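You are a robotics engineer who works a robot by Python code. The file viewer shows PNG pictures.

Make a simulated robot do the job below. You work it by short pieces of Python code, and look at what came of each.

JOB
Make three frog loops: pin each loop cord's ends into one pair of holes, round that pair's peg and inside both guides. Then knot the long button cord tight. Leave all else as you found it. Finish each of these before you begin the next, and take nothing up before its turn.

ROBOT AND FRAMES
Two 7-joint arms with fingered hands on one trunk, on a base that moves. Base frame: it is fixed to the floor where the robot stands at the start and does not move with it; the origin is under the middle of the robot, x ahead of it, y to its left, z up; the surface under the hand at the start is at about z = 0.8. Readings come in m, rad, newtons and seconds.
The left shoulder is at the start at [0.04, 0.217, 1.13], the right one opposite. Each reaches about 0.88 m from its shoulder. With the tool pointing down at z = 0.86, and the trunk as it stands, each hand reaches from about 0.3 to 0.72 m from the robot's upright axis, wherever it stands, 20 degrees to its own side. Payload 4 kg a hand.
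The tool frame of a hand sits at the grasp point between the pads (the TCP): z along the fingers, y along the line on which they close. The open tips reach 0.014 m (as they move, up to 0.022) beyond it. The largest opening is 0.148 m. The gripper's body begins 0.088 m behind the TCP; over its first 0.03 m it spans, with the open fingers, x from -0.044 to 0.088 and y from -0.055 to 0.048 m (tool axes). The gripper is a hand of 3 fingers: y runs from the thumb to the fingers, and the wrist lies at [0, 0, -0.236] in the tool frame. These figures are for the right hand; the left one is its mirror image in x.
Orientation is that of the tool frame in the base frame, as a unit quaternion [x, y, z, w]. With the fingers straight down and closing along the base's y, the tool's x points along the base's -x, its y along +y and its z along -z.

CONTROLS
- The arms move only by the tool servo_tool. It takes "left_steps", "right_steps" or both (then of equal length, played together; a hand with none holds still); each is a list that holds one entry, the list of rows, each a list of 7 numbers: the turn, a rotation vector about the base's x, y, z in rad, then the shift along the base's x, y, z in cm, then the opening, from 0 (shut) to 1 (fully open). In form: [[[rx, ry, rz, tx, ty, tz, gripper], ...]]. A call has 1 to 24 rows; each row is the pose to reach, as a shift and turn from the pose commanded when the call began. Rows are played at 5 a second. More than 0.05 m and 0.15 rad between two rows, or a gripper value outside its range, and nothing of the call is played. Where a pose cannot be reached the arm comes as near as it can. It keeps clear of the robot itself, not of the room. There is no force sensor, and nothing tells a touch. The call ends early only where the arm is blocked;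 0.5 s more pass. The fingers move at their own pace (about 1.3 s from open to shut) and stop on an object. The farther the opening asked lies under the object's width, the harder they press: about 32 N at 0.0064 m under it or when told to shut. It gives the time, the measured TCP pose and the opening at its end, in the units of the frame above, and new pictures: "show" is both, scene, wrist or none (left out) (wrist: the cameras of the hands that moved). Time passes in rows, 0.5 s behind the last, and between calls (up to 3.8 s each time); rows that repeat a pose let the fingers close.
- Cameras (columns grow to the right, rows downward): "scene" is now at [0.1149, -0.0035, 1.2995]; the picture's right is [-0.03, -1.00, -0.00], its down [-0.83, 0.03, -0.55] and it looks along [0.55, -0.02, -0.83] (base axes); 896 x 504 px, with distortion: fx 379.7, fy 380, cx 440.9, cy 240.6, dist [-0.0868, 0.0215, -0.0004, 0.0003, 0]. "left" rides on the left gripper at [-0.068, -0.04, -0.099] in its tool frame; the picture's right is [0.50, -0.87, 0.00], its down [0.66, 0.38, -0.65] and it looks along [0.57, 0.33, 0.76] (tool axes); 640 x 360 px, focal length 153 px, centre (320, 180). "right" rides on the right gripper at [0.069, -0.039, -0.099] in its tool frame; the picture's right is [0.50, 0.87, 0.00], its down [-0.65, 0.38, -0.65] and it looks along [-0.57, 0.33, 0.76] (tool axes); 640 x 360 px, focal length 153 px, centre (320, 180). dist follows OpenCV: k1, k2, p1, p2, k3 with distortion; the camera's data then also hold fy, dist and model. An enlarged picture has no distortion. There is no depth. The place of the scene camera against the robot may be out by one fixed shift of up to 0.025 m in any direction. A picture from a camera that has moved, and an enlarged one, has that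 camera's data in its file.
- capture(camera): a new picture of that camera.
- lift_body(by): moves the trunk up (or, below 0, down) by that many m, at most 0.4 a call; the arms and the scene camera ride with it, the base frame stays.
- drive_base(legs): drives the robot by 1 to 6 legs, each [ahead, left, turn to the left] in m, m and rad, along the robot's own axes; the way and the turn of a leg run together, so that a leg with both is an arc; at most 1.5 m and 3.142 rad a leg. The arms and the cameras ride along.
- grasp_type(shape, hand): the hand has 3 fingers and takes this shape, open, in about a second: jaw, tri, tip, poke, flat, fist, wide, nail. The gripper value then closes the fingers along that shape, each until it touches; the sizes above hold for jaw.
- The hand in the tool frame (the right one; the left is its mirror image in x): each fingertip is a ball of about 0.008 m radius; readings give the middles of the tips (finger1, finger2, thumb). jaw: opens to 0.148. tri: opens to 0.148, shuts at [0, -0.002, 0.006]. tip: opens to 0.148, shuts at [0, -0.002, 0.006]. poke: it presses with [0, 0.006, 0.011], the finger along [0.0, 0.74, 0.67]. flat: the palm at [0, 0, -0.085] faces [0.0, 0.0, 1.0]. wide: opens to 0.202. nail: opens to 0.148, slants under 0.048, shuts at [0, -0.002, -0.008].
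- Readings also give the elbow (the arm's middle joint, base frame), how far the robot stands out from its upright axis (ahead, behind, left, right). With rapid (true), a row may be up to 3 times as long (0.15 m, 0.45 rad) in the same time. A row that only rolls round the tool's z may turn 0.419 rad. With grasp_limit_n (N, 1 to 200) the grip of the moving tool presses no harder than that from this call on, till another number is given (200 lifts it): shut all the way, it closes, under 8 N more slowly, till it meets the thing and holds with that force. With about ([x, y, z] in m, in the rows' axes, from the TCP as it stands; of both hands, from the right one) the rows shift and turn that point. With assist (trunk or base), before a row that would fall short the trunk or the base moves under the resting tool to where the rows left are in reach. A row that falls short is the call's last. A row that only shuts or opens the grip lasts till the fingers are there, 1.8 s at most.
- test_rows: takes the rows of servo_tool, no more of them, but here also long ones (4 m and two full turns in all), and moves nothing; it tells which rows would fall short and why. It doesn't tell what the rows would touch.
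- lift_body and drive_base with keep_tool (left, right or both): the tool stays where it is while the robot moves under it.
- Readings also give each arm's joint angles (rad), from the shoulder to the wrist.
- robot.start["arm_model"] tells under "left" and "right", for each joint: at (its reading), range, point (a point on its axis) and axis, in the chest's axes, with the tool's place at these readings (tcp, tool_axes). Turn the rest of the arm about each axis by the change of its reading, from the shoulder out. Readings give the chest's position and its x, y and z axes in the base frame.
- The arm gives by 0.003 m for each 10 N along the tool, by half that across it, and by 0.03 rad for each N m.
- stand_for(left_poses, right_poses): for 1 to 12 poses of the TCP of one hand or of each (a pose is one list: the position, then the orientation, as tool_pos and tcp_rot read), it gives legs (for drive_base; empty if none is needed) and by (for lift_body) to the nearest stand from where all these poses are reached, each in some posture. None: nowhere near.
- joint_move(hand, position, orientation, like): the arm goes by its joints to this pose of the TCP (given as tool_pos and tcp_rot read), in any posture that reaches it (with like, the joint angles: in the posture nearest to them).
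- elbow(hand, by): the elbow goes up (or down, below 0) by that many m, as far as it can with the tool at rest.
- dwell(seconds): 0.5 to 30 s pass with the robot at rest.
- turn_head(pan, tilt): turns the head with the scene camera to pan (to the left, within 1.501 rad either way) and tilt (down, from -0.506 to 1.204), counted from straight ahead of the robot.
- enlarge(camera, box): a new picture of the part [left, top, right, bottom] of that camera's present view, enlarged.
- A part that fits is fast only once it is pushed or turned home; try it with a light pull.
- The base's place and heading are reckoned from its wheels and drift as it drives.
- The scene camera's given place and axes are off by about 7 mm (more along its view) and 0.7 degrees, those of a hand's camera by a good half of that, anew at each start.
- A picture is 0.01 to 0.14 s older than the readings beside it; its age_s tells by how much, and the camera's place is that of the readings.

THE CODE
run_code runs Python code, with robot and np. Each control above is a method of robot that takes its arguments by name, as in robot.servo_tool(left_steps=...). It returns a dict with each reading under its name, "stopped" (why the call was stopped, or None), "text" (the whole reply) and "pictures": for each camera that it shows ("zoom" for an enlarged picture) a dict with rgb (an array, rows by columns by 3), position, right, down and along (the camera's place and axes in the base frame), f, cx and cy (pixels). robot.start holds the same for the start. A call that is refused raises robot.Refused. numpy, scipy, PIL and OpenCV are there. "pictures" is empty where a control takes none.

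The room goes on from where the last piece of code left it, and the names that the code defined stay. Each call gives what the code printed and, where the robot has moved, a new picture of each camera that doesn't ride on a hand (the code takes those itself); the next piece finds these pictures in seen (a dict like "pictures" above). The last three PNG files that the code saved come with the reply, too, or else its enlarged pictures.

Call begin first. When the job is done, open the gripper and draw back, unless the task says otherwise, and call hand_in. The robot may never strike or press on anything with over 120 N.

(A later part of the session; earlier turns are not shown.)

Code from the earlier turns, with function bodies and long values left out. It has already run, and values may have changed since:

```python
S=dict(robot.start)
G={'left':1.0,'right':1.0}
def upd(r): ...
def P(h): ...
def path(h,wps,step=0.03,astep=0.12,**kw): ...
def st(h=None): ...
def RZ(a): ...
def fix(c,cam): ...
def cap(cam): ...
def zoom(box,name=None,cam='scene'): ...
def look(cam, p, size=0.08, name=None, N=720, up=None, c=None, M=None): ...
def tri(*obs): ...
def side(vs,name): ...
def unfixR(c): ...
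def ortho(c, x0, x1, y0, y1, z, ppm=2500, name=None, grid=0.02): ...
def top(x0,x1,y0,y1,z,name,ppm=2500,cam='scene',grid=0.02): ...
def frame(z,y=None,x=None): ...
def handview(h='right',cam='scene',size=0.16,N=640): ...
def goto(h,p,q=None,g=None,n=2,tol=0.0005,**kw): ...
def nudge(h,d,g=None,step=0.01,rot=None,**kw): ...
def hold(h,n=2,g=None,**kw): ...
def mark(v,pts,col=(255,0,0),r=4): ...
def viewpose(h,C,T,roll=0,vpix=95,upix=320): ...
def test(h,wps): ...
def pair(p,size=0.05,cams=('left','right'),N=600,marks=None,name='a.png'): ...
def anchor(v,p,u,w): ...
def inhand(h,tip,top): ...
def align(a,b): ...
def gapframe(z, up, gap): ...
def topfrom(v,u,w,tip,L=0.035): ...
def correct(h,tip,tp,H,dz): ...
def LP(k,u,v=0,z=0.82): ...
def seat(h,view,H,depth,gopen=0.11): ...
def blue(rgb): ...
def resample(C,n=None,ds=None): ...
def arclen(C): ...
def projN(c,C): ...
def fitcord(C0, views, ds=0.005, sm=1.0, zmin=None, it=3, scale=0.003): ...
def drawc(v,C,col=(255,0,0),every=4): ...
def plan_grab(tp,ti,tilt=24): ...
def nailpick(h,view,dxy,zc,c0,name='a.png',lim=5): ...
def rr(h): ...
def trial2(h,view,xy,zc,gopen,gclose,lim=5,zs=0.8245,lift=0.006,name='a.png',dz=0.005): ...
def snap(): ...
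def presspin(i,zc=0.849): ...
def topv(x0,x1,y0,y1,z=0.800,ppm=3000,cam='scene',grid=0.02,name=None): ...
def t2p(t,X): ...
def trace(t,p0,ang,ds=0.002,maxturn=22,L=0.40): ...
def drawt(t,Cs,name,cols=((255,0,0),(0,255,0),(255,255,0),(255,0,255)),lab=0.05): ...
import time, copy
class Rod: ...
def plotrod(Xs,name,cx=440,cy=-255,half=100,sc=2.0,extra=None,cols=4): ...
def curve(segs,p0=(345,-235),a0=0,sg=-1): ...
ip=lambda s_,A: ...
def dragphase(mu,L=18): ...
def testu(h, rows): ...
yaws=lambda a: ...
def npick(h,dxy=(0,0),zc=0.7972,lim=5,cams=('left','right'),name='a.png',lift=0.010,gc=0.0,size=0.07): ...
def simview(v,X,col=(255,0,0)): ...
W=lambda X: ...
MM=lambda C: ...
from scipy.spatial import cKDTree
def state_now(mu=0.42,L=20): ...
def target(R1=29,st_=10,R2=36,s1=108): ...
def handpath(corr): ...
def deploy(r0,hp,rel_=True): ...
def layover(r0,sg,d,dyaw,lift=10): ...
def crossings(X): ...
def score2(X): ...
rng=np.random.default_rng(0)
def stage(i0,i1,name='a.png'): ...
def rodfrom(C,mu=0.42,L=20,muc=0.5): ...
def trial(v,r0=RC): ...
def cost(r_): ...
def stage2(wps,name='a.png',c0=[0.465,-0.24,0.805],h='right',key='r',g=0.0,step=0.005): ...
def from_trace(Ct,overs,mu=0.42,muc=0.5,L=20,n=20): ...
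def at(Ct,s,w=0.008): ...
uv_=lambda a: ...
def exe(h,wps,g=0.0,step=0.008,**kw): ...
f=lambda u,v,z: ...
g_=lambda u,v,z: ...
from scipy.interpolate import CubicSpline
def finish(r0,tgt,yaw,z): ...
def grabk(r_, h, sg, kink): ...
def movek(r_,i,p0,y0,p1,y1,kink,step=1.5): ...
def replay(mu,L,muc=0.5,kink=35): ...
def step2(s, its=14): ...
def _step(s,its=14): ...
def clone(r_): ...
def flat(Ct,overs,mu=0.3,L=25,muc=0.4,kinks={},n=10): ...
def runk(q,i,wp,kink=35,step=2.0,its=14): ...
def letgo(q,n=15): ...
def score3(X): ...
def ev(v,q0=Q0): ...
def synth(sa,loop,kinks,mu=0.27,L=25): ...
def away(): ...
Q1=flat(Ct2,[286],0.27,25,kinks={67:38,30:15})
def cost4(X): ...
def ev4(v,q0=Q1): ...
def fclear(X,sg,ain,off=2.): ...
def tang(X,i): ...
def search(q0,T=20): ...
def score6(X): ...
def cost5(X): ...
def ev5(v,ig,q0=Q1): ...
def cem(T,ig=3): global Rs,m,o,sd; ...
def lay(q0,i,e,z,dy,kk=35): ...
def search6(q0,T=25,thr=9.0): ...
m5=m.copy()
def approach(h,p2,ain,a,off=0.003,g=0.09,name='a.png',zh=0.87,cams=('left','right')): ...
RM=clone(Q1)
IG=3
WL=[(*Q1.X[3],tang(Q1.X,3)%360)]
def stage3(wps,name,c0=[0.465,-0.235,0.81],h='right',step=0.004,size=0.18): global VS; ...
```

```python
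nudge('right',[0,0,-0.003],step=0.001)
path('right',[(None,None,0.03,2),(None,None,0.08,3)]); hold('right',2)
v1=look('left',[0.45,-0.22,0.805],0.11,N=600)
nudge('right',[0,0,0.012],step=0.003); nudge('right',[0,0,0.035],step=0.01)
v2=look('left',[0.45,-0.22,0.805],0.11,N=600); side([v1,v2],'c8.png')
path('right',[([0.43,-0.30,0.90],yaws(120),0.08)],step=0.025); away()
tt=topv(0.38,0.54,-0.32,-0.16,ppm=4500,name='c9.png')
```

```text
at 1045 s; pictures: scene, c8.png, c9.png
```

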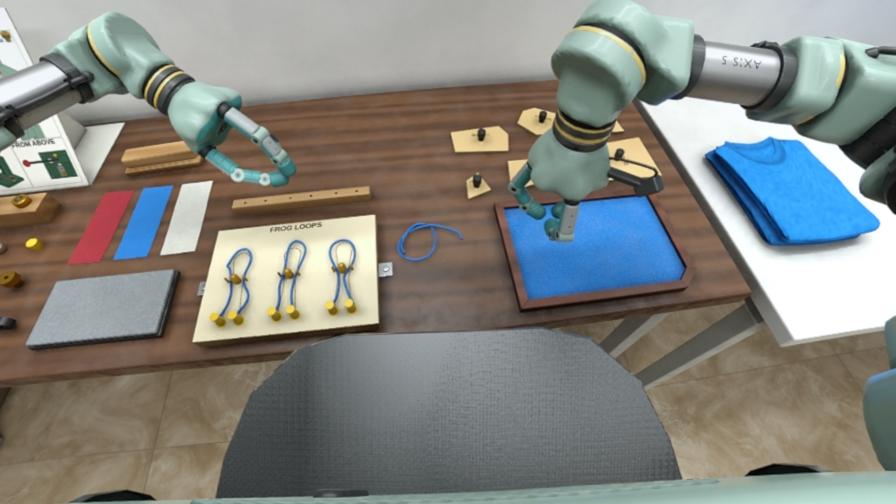

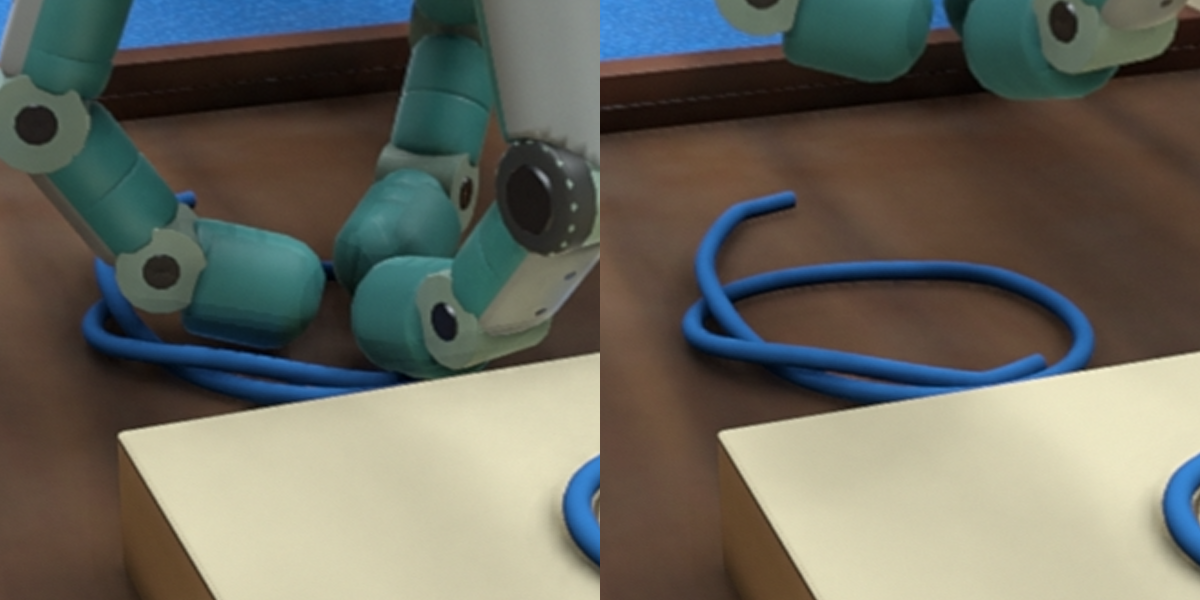

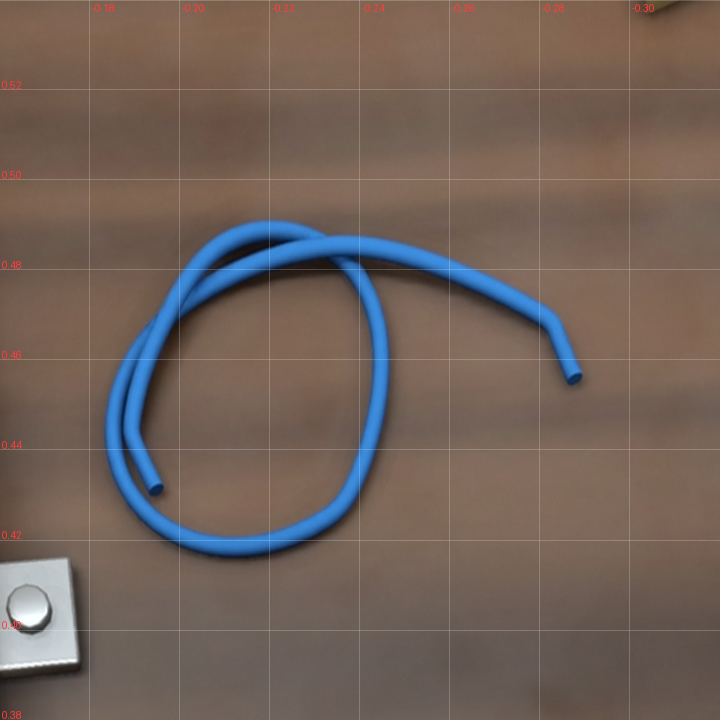

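```python
def px2(t,pts): pts=np.array(pts,float); return np.c_[t['x1']-pts[:,1]/t['ppm'],t['y1']-pts[:,0]/t['ppm']]
def spl(p,n=351): s=arclen(p); return resample(CubicSpline(s,p)(np.linspace(0,s[-1],800)),n=n)
Ct3=spl(px2(tt,[(156,490),(143,458),(131,428),(140,380),(160,327),(185,282),(215,248),(265,230),(310,239),(355,268),(378,320),(381,380),(368,450),(340,510),(290,537),(235,547),(170,533),(128,492),(113,430),(125,370),(165,319),(215,281),(275,257),(340,250),(420,263),(490,290),(548,318),(562,348),(574,378)]))
print(arclen(Ct3)[-1],crossings(np.c_[Ct3*1000,np.zeros(351)]))
cc=sorted(crossings(np.c_[Ct3*1000,np.zeros(351)])); k=351/arclen(Ct3)[-1]/1000
Q3=[flat(Ct3,[cc[0][0]*k,cc[1][1]*k],mu,L,muc,kinks={67:38,30:15,3:30}) for mu,L,muc in((0.27,25,0.4),(0.22,25,0.8),(0.35,25,0.3))]
print([sorted(crossings(q.X)) for q in Q3])
def score6(X):
    c=sorted(crossings(X))
    if len(c)!=3 or [k[2] for k in c]!=[True,False,True] or not(c[0][1]<c[1][1]<c[2][1]): return -50
    Y=resample(X,ds=1.); gap=cKDTree(Y[c[2][0]:,:2]).query(Y[10,:2])[0]
    return min(c[0][0],40)*0.5+gap+min(0,310-c[2][1])
def search6(q0,T=25,thr=10.0):
    t0=time.time(); pop=[]
    ok=[(i,1) for i in range(28,44) if fclear(q0.X,i*5,tang(q0.X,i)-90)>thr]
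    while time.time()-t0<T:
        i,sg=ok[rng.integers(len(ok))]; ang=rng.uniform(-80,10); d=rng.uniform(25,65); e=q0.X[i]+d*uv_(ang); z=rng.uniform(18,40); dy=rng.uniform(-50,40)
        q=lay(q0,i,e,z,dy,35*sg); pop.append((score6(q.X),int(i*5*sg),(e-q0.X[i])[:2].round().tolist(),round(z),round(dy),q.X))
    pop.sort(key=lambda r:-r[0]); print([k*5*sg for k,sg in ok],len(pop),[round(r[0]) for r in pop if r[0]>0]); return pop
pop=search6(Q3[0],80)
for r in pop[:7]:
    i=r[1]//5; print(round(r[0]),r[1:5],sorted(crossings(r[5])),[round(score6(lay(q,i,q.X[i]+np.r_[r[2],0],r[3],r[4]).X)) for q in Q3[1:]])
plotrod([Q3[0].X]+[r[5] for r in pop[:7]],'d1.png',cx=470,cy=-245,half=80)
```

```text
0.35393493069568477 [(40, 246, False), (88, 288, False)]
[[(39, 245, False), (85, 287, True)], [(39, 245, False), (86, 288, True)], [(39, 245, False), (86, 288, True)]]
[140, 145, 150, 155, 160, 165, 170, 175, 180, 185, 190] 114 [31, 29, 27, 26, 24, 24, 22, 21, 19, 18, 18, 16, 16, 15, 15, 14, 14, 13, 13, 12, 12, 11, 11, 11, 10, 10, 10, 9, 9, 9, 9, 9, 9, 7, 7, 6, 6, 5, 5, 5, 5, 5, 5, 4, 4, 4, 4, 4, 4, 4, 4, 4, 4, 4, 4, 4, 4]
31 (190, [28.0, -41.0], 35, -6) [(33, 236, True), (59, 265, False), (95, 299, True)] [17, 35]
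29 (190, [29.0, -39.0], 33, 36) [(30, 234, True), (57, 263, False), (95, 298, True)] [17, 32]
27 (190, [17.0, -38.0], 35, 11) [(29, 233, True), (57, 263, False), (93, 297, True)] [16, 29]
26 (185, [38.0, -34.0], 32, -6) [(29, 231, True), (55, 260, False), (92, 295, True)] [10, 31]
24 (190, [22.0, -35.0], 29, 28) [(27, 230, True), (55, 260, False), (92, 295, True)] [11, 27]
24 (165, [54.0, -22.0], 24, -46) [(26, 229, True), (53, 257, False), (91, 294, True)] [-50, -50]
22 (185, [37.0, -32.0], 26, 37) [(25, 228, True), (53, 258, False), (92, 294, True)] [9, 27]
at 1045 s; pictures: d1.png
```

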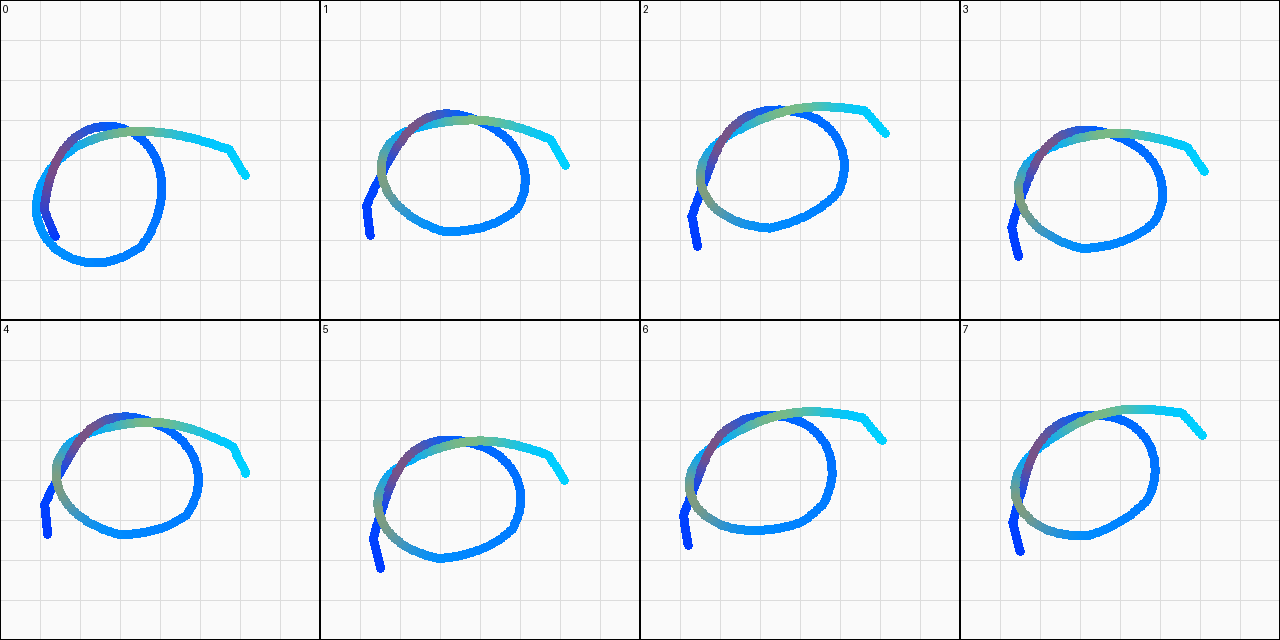

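```python
p2,th=at(Ct3,0.1855); print(p2,th,Q3[0].X[37],tang(Q3[0].X,37))
ain=th-90-3
approach('right',p2,ain,ain-30,off=0.002,name='d2.png')
```

```text
[ 0.4194 -0.2032] 74.4958852198065 [ 420.3566 -201.7622    1.9748] 70.11101370838011
[ 0.4233 -0.2039  0.8137] [ 0.4175 -0.2026  0.    ]
at 1053 s; pictures: scene, d2.png
```

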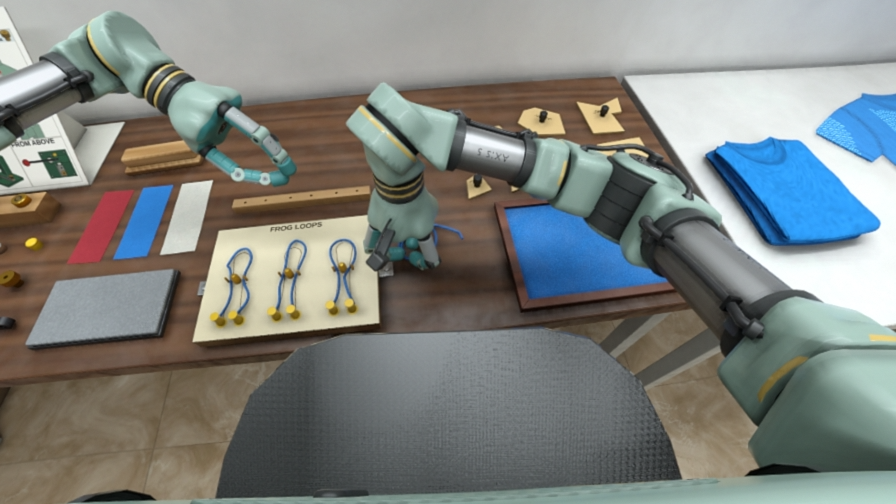

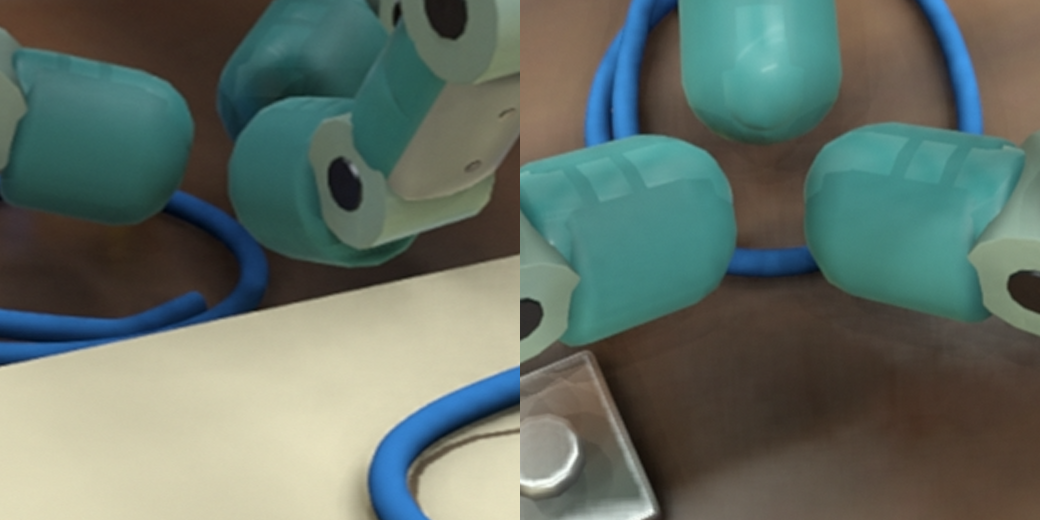

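```python
print(S['text'][-900:]); st('right'); print(S['stopped'])
```

```text
94, 1.792, -0.094]
left_elbow: [0.2877, 0.2312, 1.1133]
right_tool_pos: [0.4233, -0.2039, 0.8137]
right_tcp_rot: [0.403, 0.915, -0.004, -0.012]
right_grip_width: 0.0122
right_shape: nail
right_fingertips: [[0.0125, 0.0069, -0.008], [-0.012, 0.0074, -0.0082], [0.0006, -0.0143, -0.0084]]
right_joint angles: [1.115, 0.091, -1.276, 1.705, -2.859, 2.349, 3.018]
right_elbow: [0.3716, -0.4712, 0.989]
right hand out of reach, approached as far as the arm can: row 1 (row 1: joint 5, 7 at its end (1 is at the shoulder); short by 0.008 m and 0.035 rad)
right joints allow a turn about the tool's z of: [0.0, -6.283]
trunk travel left (down, up): [-0.313, 0.193]
robot x, y, heading: [-0.002, -0.2502, 0.001]
stands out: [0.616, 0.276, 0.548, 0.283]
chest position: [0.0057, -0.2492, 1.141]
chest axes: [[1.0, 0.0035, -0.0048], [-0.0035, 1.0, -0.0016], [0.0048, 0.0016, 1.0]]
head pan, tilt: [-0.03, 0.983]
right [ 0.4233 -0.2039  0.8137] [ 0.403   0.9151 -0.004  -0.012 ] w 0.0122 j [1.115, 0.091, -1.276, 1.705, -2.859, 2.349, 3.018] el [0.3716, -0.4712, 0.989]
t 1052.6
None
at 1053 s; pictures: none, as the robot has not moved
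```

```python
nudge('right',[0,0,0.05],step=0.012,rot=RZ(8))
p2,th=at(Ct3,0.180); print(p2,th); ain=th-90
approach('right',p2,ain,ain+90,off=0.002,name='d3.png')
```

```text
[ 0.4185 -0.2087] 85.10267572478723
[ 0.4183 -0.2081  0.8079] [ 0.4165 -0.2085  0.    ]
at 1064 s; pictures: scene, d3.png
```

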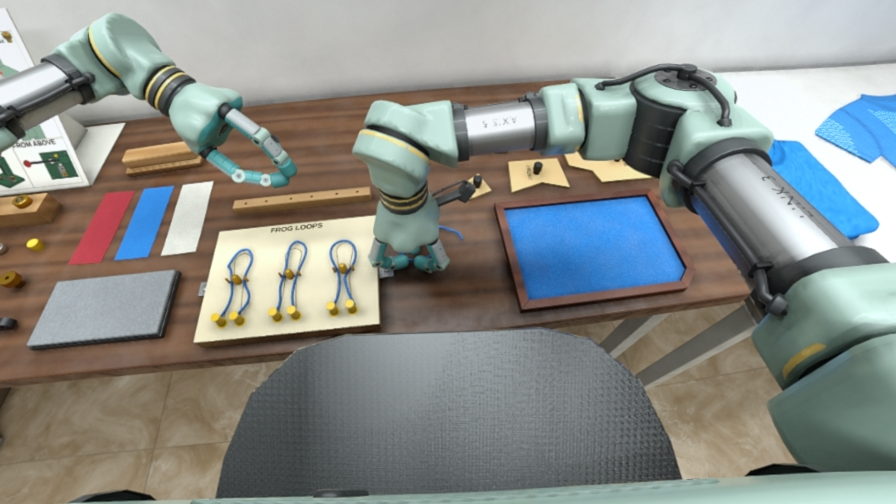

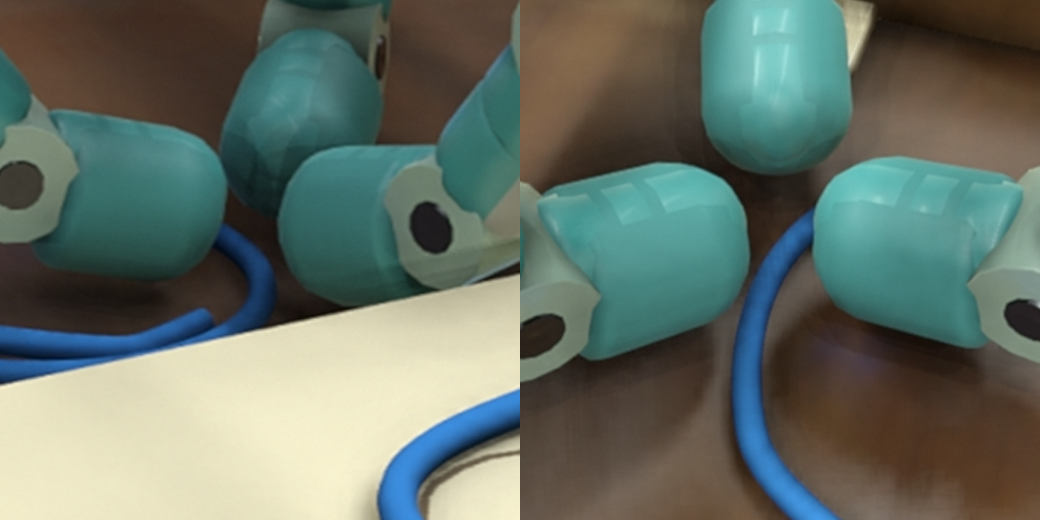

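```python
npick('right',(-0.001,-0.0008),lim=4,name='d4.png',size=0.09)
```

```text
down [ 0.4185 -0.2077  0.7997]
shut [ 0.4183 -0.2071  0.8017] [[0.0057, 0.0048, -0.0073], [-0.0069, 0.0057, -0.0069], [-0.0008, -0.007, -0.0069]]
lift [ 0.4179 -0.2077  0.8067] [[0.0057, 0.0048, -0.0073], [-0.0069, 0.0057, -0.0069], [-0.0008, -0.007, -0.0069]]
at 1068 s; pictures: scene, d4.png
```

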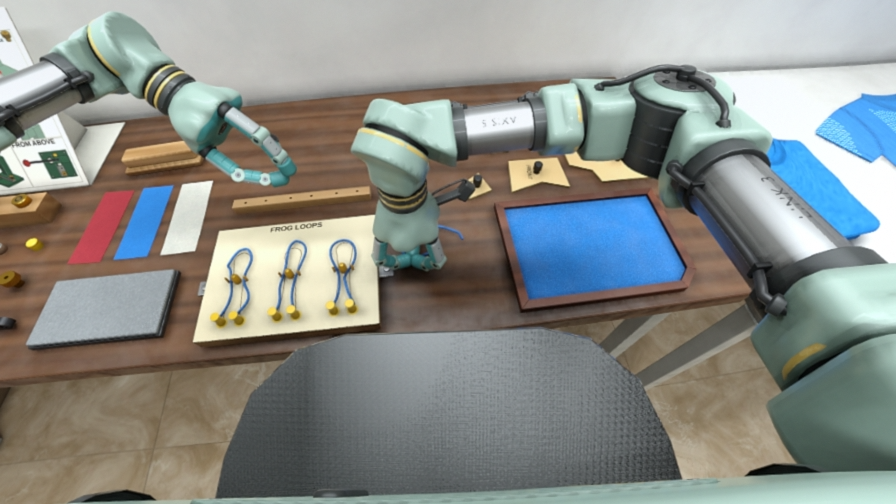

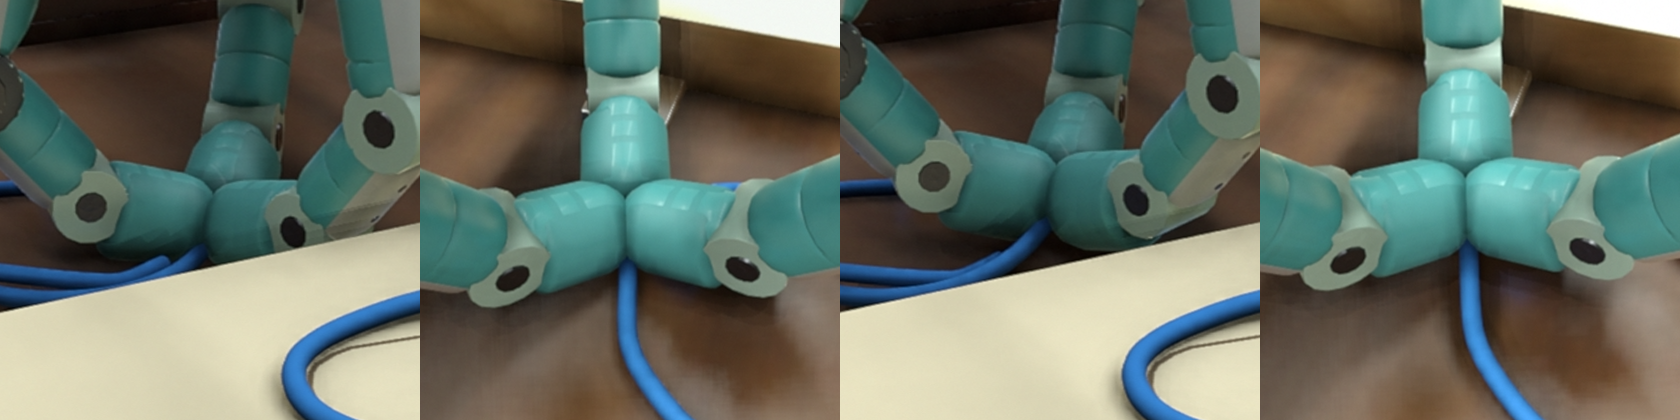

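```python
res=[]
for z in (30,42):
  for d in ((20,-45),(35,-45),(35,-60),(48,-40)):
    for dy in (-25,10):
        s_=[round(score6(lay(q,36,q.X[36]+np.r_[d,0],z,dy).X)) for q in Q3[:2]]; res.append((min(s_),s_,z,d,dy))
res.sort(key=lambda r:-r[0]); print(res)
YOFF=0; RM=clone(Q3[0]); IG=36; WL=[(*RM.X[36],85.)]
stage3([(418,-208,30,85)],'d5.png',c0=[0.455,-0.225,0.81],step=0.003,size=0.15)
```

```text
[(31, [36, 31], 42, (48, -40), 10), (26, [36, 26], 42, (35, -45), -25), (24, [44, 24], 42, (35, -60), -25), (23, [35, 23], 42, (35, -45), 10), (23, [44, 23], 42, (35, -60), 10), (20, [29, 20], 42, (20, -45), -25), (17, [26, 17], 42, (20, -45), 10), (12, [35, 12], 30, (35, -60), -25), (11, [31, 11], 30, (35, -45), -25), (11, [27, 11], 30, (35, -60), 10), (10, [19, 10], 30, (20, -45), -25), (10, [29, 10], 30, (35, -45), 10), (10, [31, 10], 30, (48, -40), 10), (9, [13, 9], 30, (20, -45), 10), (-50, [-50, 9], 30, (48, -40), -25), (-50, [-50, -50], 42, (48, -40), -25)]
[ 0.4169 -0.2084  0.8289] [(40, 247, False), (85, 287, True)]
at 1070 s; pictures: scene, d5.png
```

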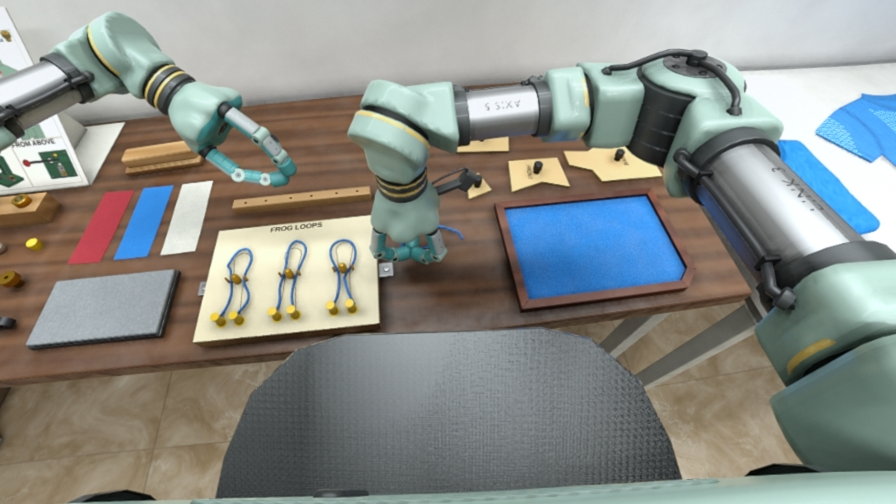

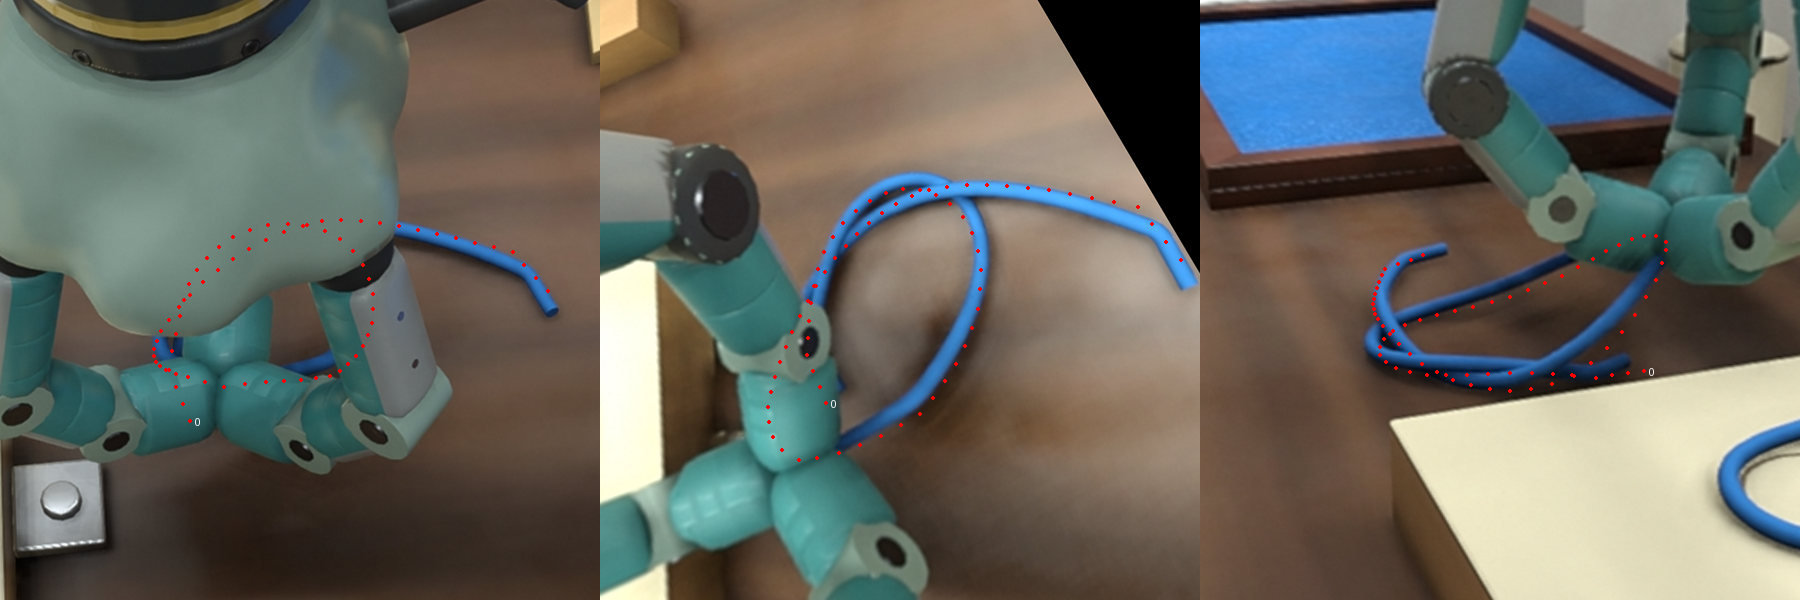

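```python
stage3([(418,-208,44,85),(460,-254,44,85)],'d6.png',c0=[0.465,-0.245,0.81],step=0.003,size=0.16)
```

```text
[ 0.4607 -0.2533  0.8364] [(48, 239, True), (60, 265, False), (93, 296, True)]
at 1076 s; pictures: scene, d6.png
```

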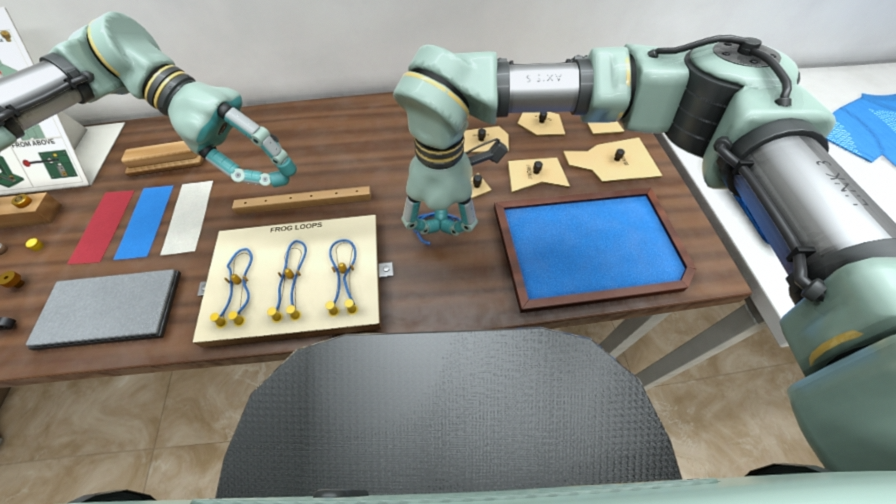

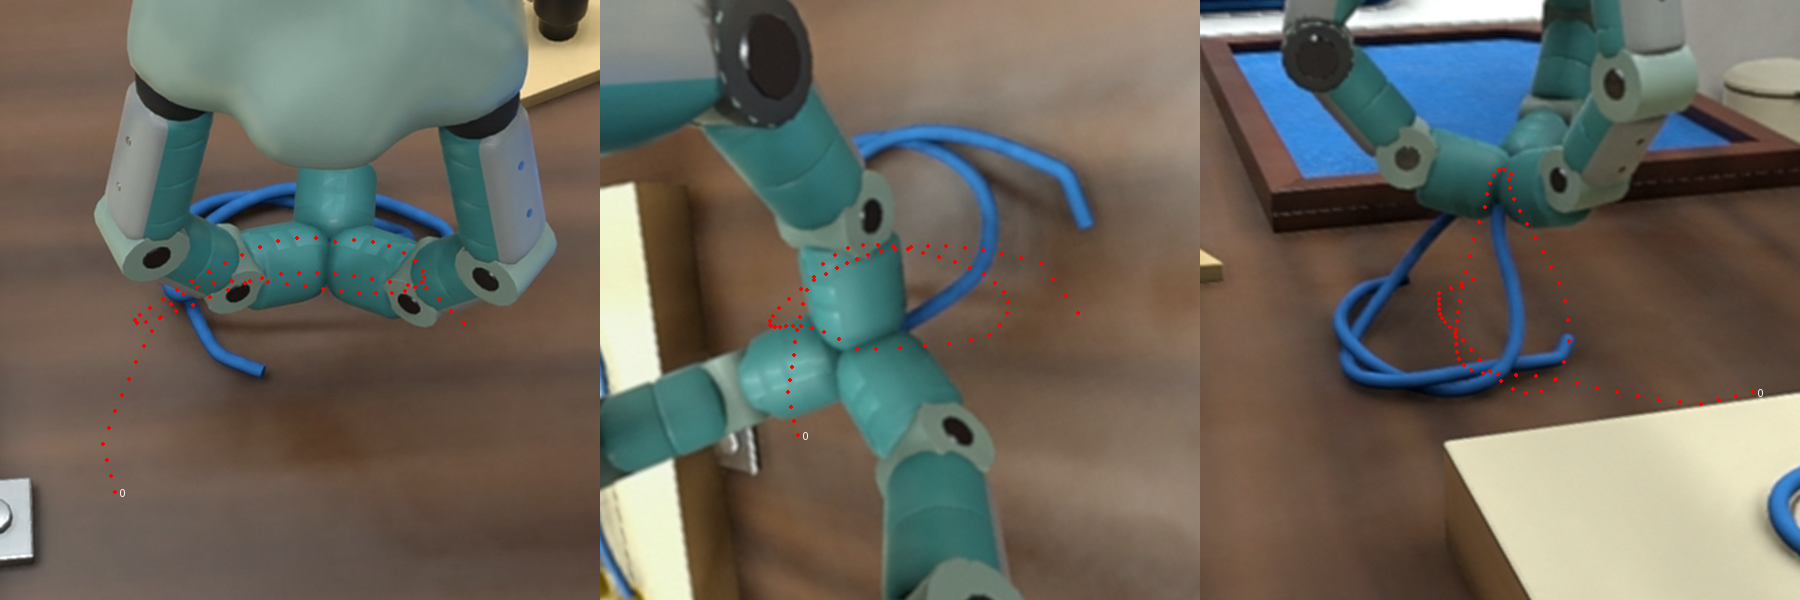

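```python
c0=[0.472,-0.245,0.81]
VS=[look(c,c0,0.115,N=650,up=np.array([1.,0,0]) if c!='left' else None) for c in('scene','right','left')]
side(VS,'d7.png')
```

```text
at 1076 s; pictures: d7.png
```

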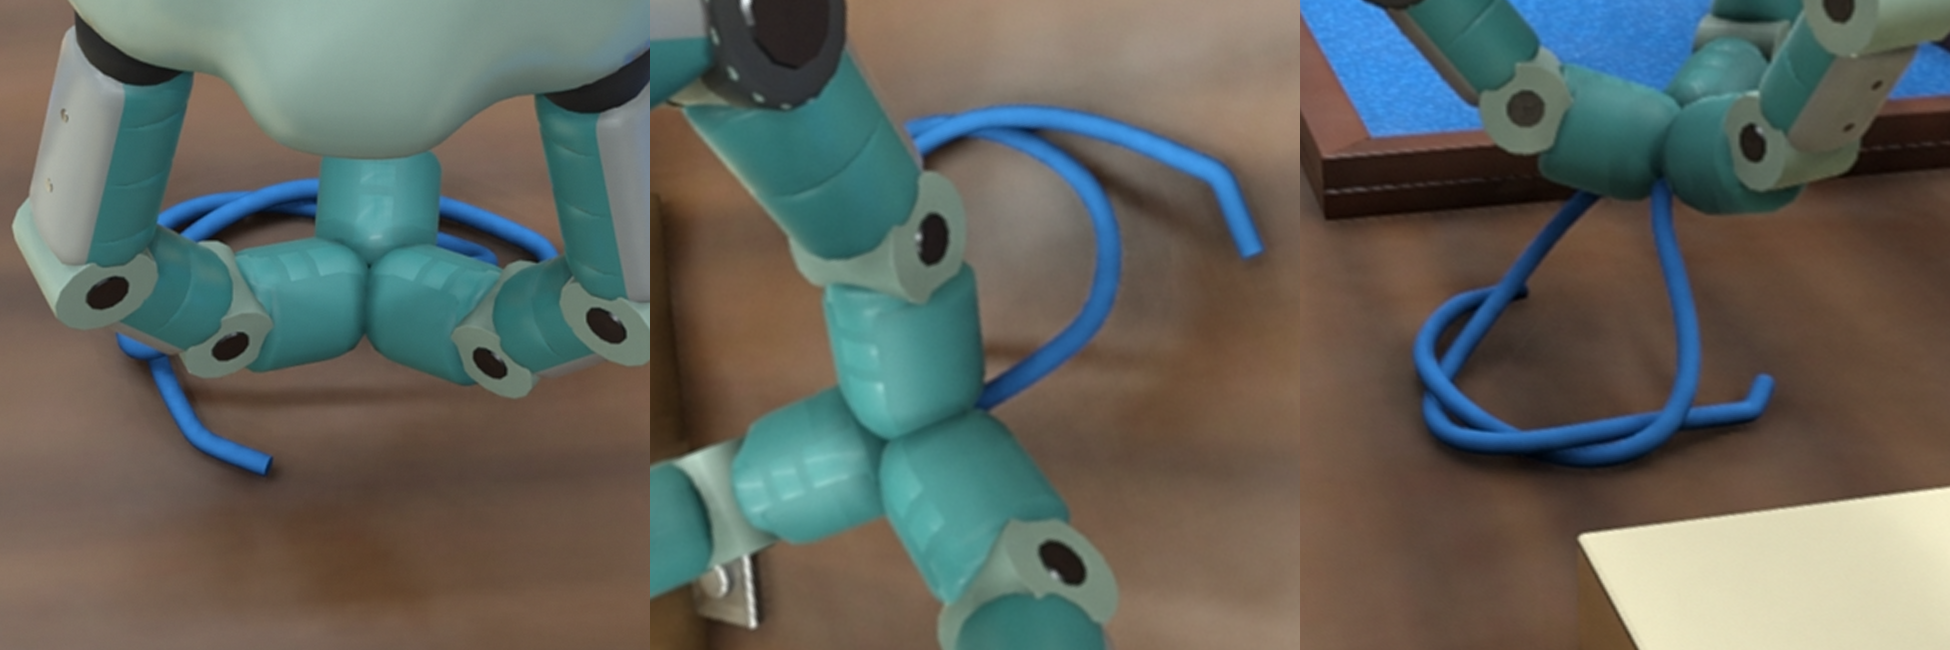

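```python
def views3(c0,size,name,N=600):
    global VS
    VS=[look(c,c0,size,N=N,up=np.array([1.,0,0]) if c!='left' else None) for c in('scene','right','left')]; side(VS,name)
exe('right',[(460,-282,50,72)],step=0.003); print(P('right'))
views3([0.472,-0.265,0.81],0.13,'d8.png')
```

```text
[ 0.4614 -0.2819  0.847 ]
at 1079 s; pictures: scene, d8.png
```

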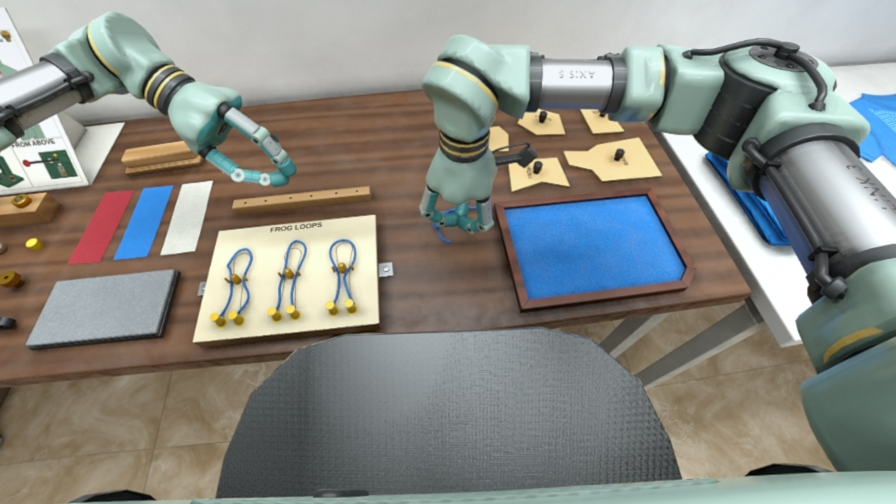

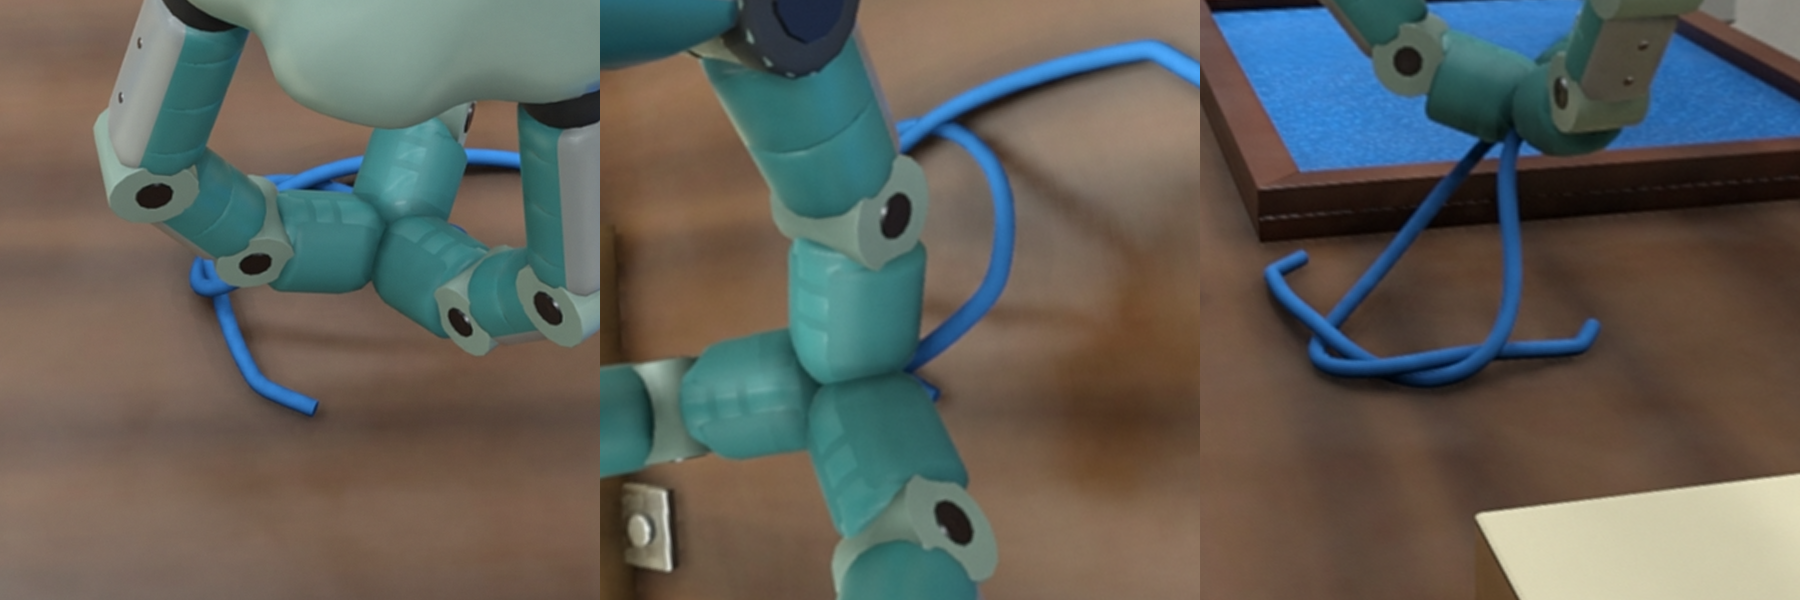

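```python
exe('right',[(445,-262,50,72),(438,-278,35,72),(432,-288,20,72)],step=0.003); print(P('right'))
views3([0.452,-0.265,0.805],0.13,'d9.png')
```

```text
[ 0.4315 -0.2896  0.8157]
at 1084 s; pictures: scene, d9.png
```

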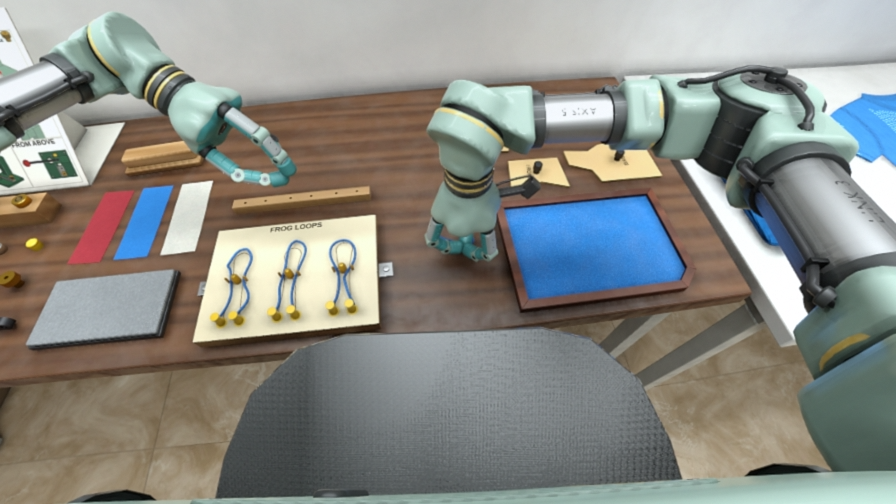

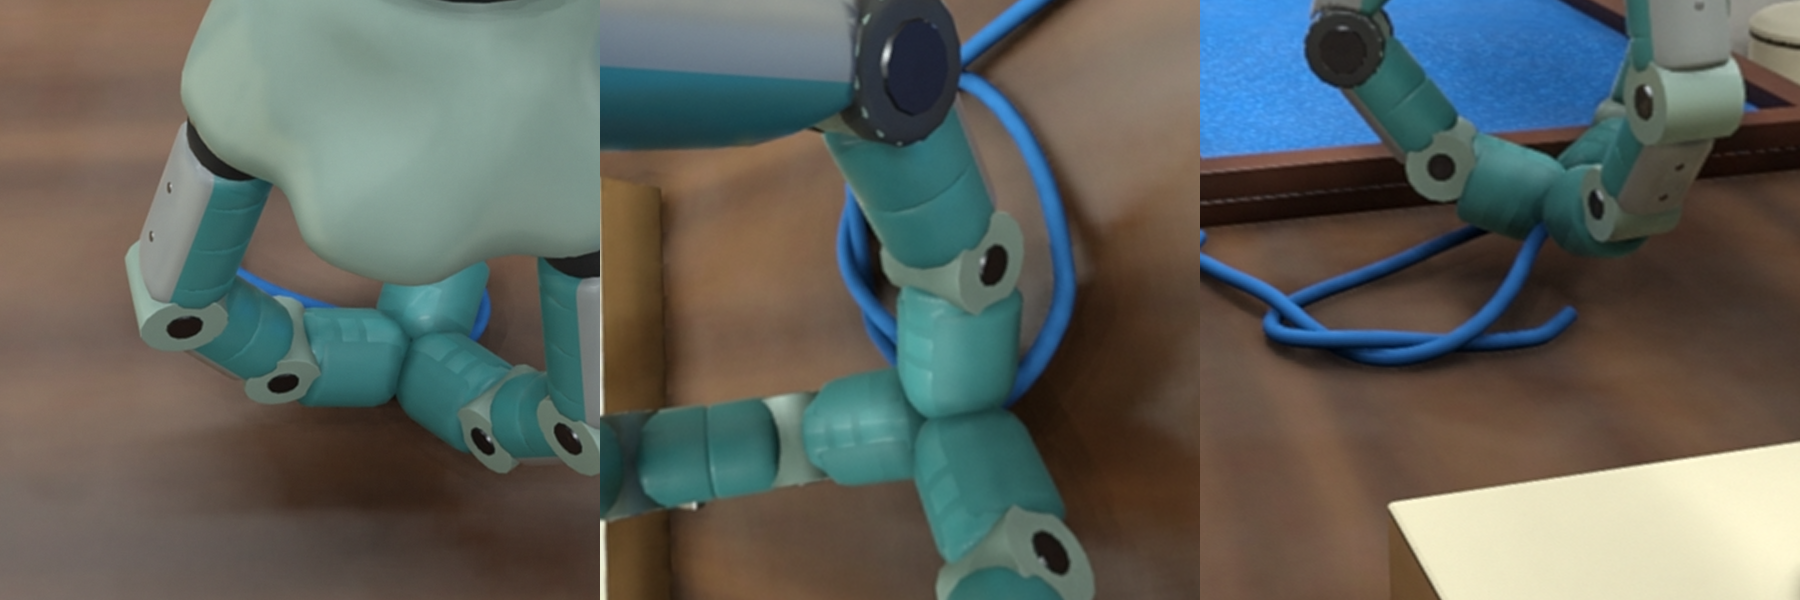

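```python
exe('right',[(431,-295,11,70)],step=0.003)
path('right',[(None,None,0.03,2),(None,None,0.08,3)]); hold('right',2)
nudge('right',[0,0,0.012],step=0.003); nudge('right',[0,0,0.035],step=0.01)
look('left',[0.46,-0.275,0.805],0.14,'e1.png',N=800,M=500)
away()
tt=topv(0.39,0.55,-0.35,-0.19,ppm=4500,name='e2.png')
```

```text
at 1092 s; pictures: scene, e1.png, e2.png
```

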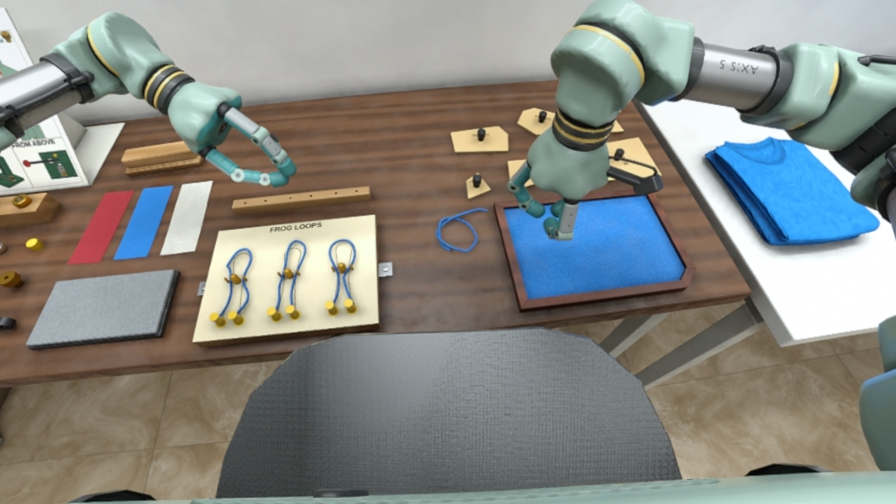

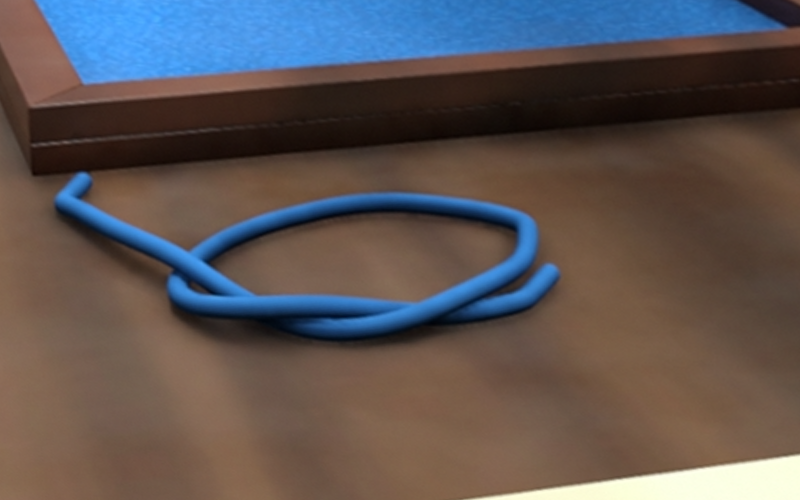

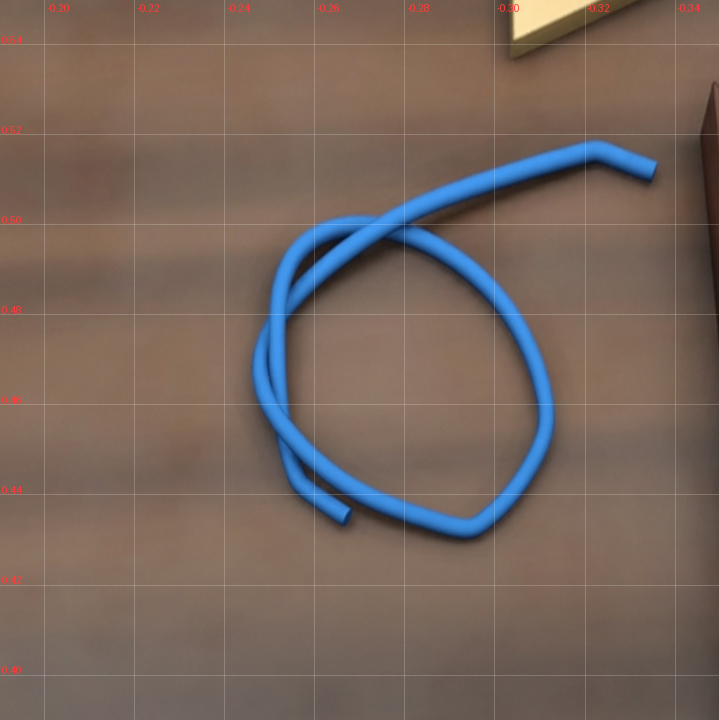

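```python
path('right',[([0.43,-0.33,0.92],yaws(120),0.08),([0.43,-0.27,0.92],yaws(205),0.08)],step=0.025)
upd(robot.grasp_type(shape='poke',hand='right')); G['right']=1; hold('right',2,1.0); print(S['right_fingertips'],S['right_grip_width'])
views3(P('right')+[0,0,0.03],0.25,'e3.png',N=500)
```

```text
[[0.0163, 0.01, -0.0315], [-0.0157, 0.0085, -0.0318], [-0.0004, -0.0003, 0.0059]] 0.0001
at 1100 s; pictures: scene, e3.png
```

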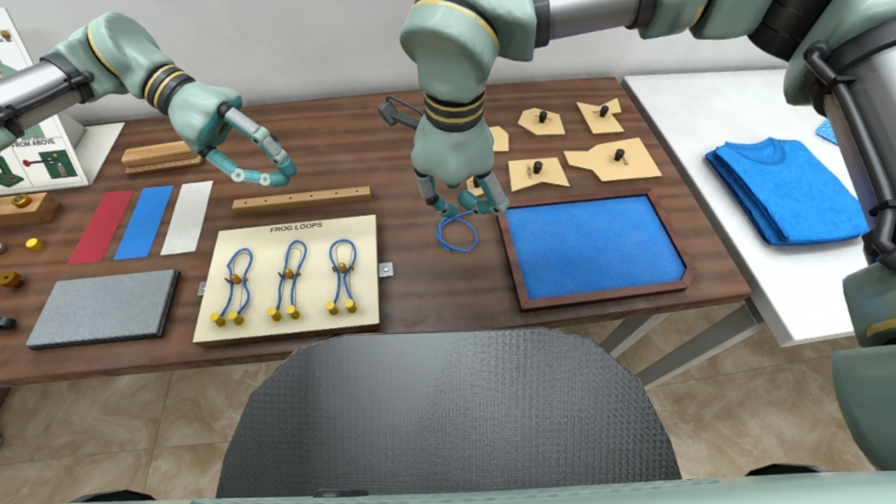

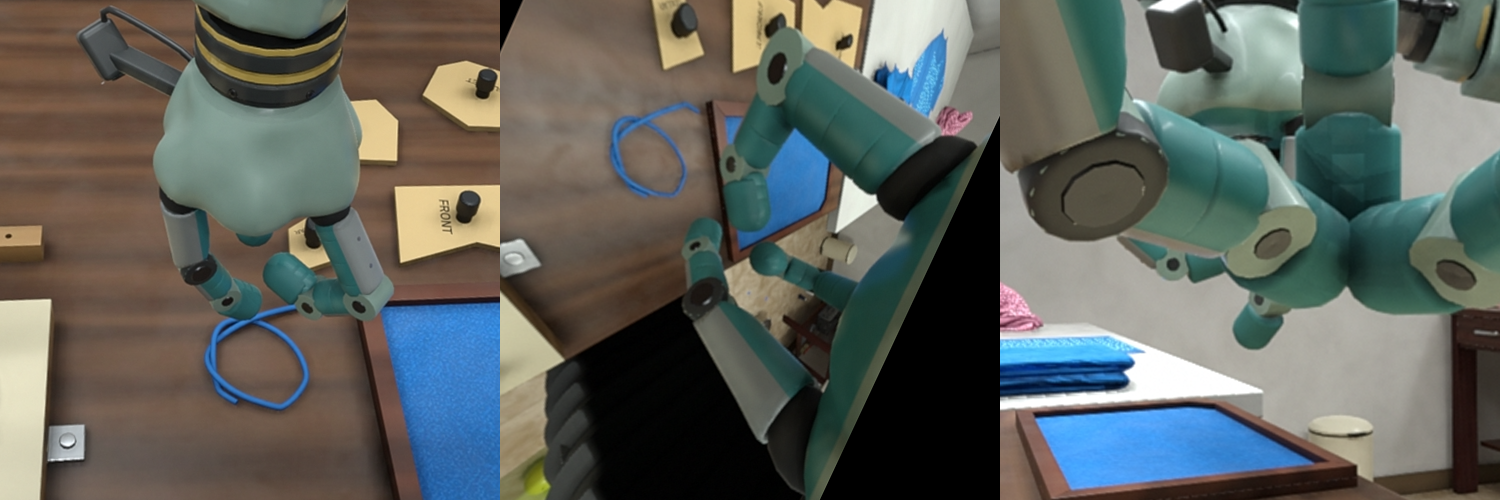

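```python
pk=np.array([0.4425,-0.2545,0])
goto('right',pk+[0,0,0.84],yaws(210),1.0,step=0.015); goto('right',pk+[0,0,0.8215],yaws(210),step=0.005); print(P('right'),S['right_fingertips'])
views3([0.4433,-0.258,0.803],0.06,'e4.png',N=560)
```

```text
[ 0.4435 -0.2548  0.8222] [[0.0163, 0.01, -0.0315], [-0.0157, 0.0085, -0.0318], [-0.0004, -0.0003, 0.0059]]
at 1106 s; pictures: scene, e4.png
```

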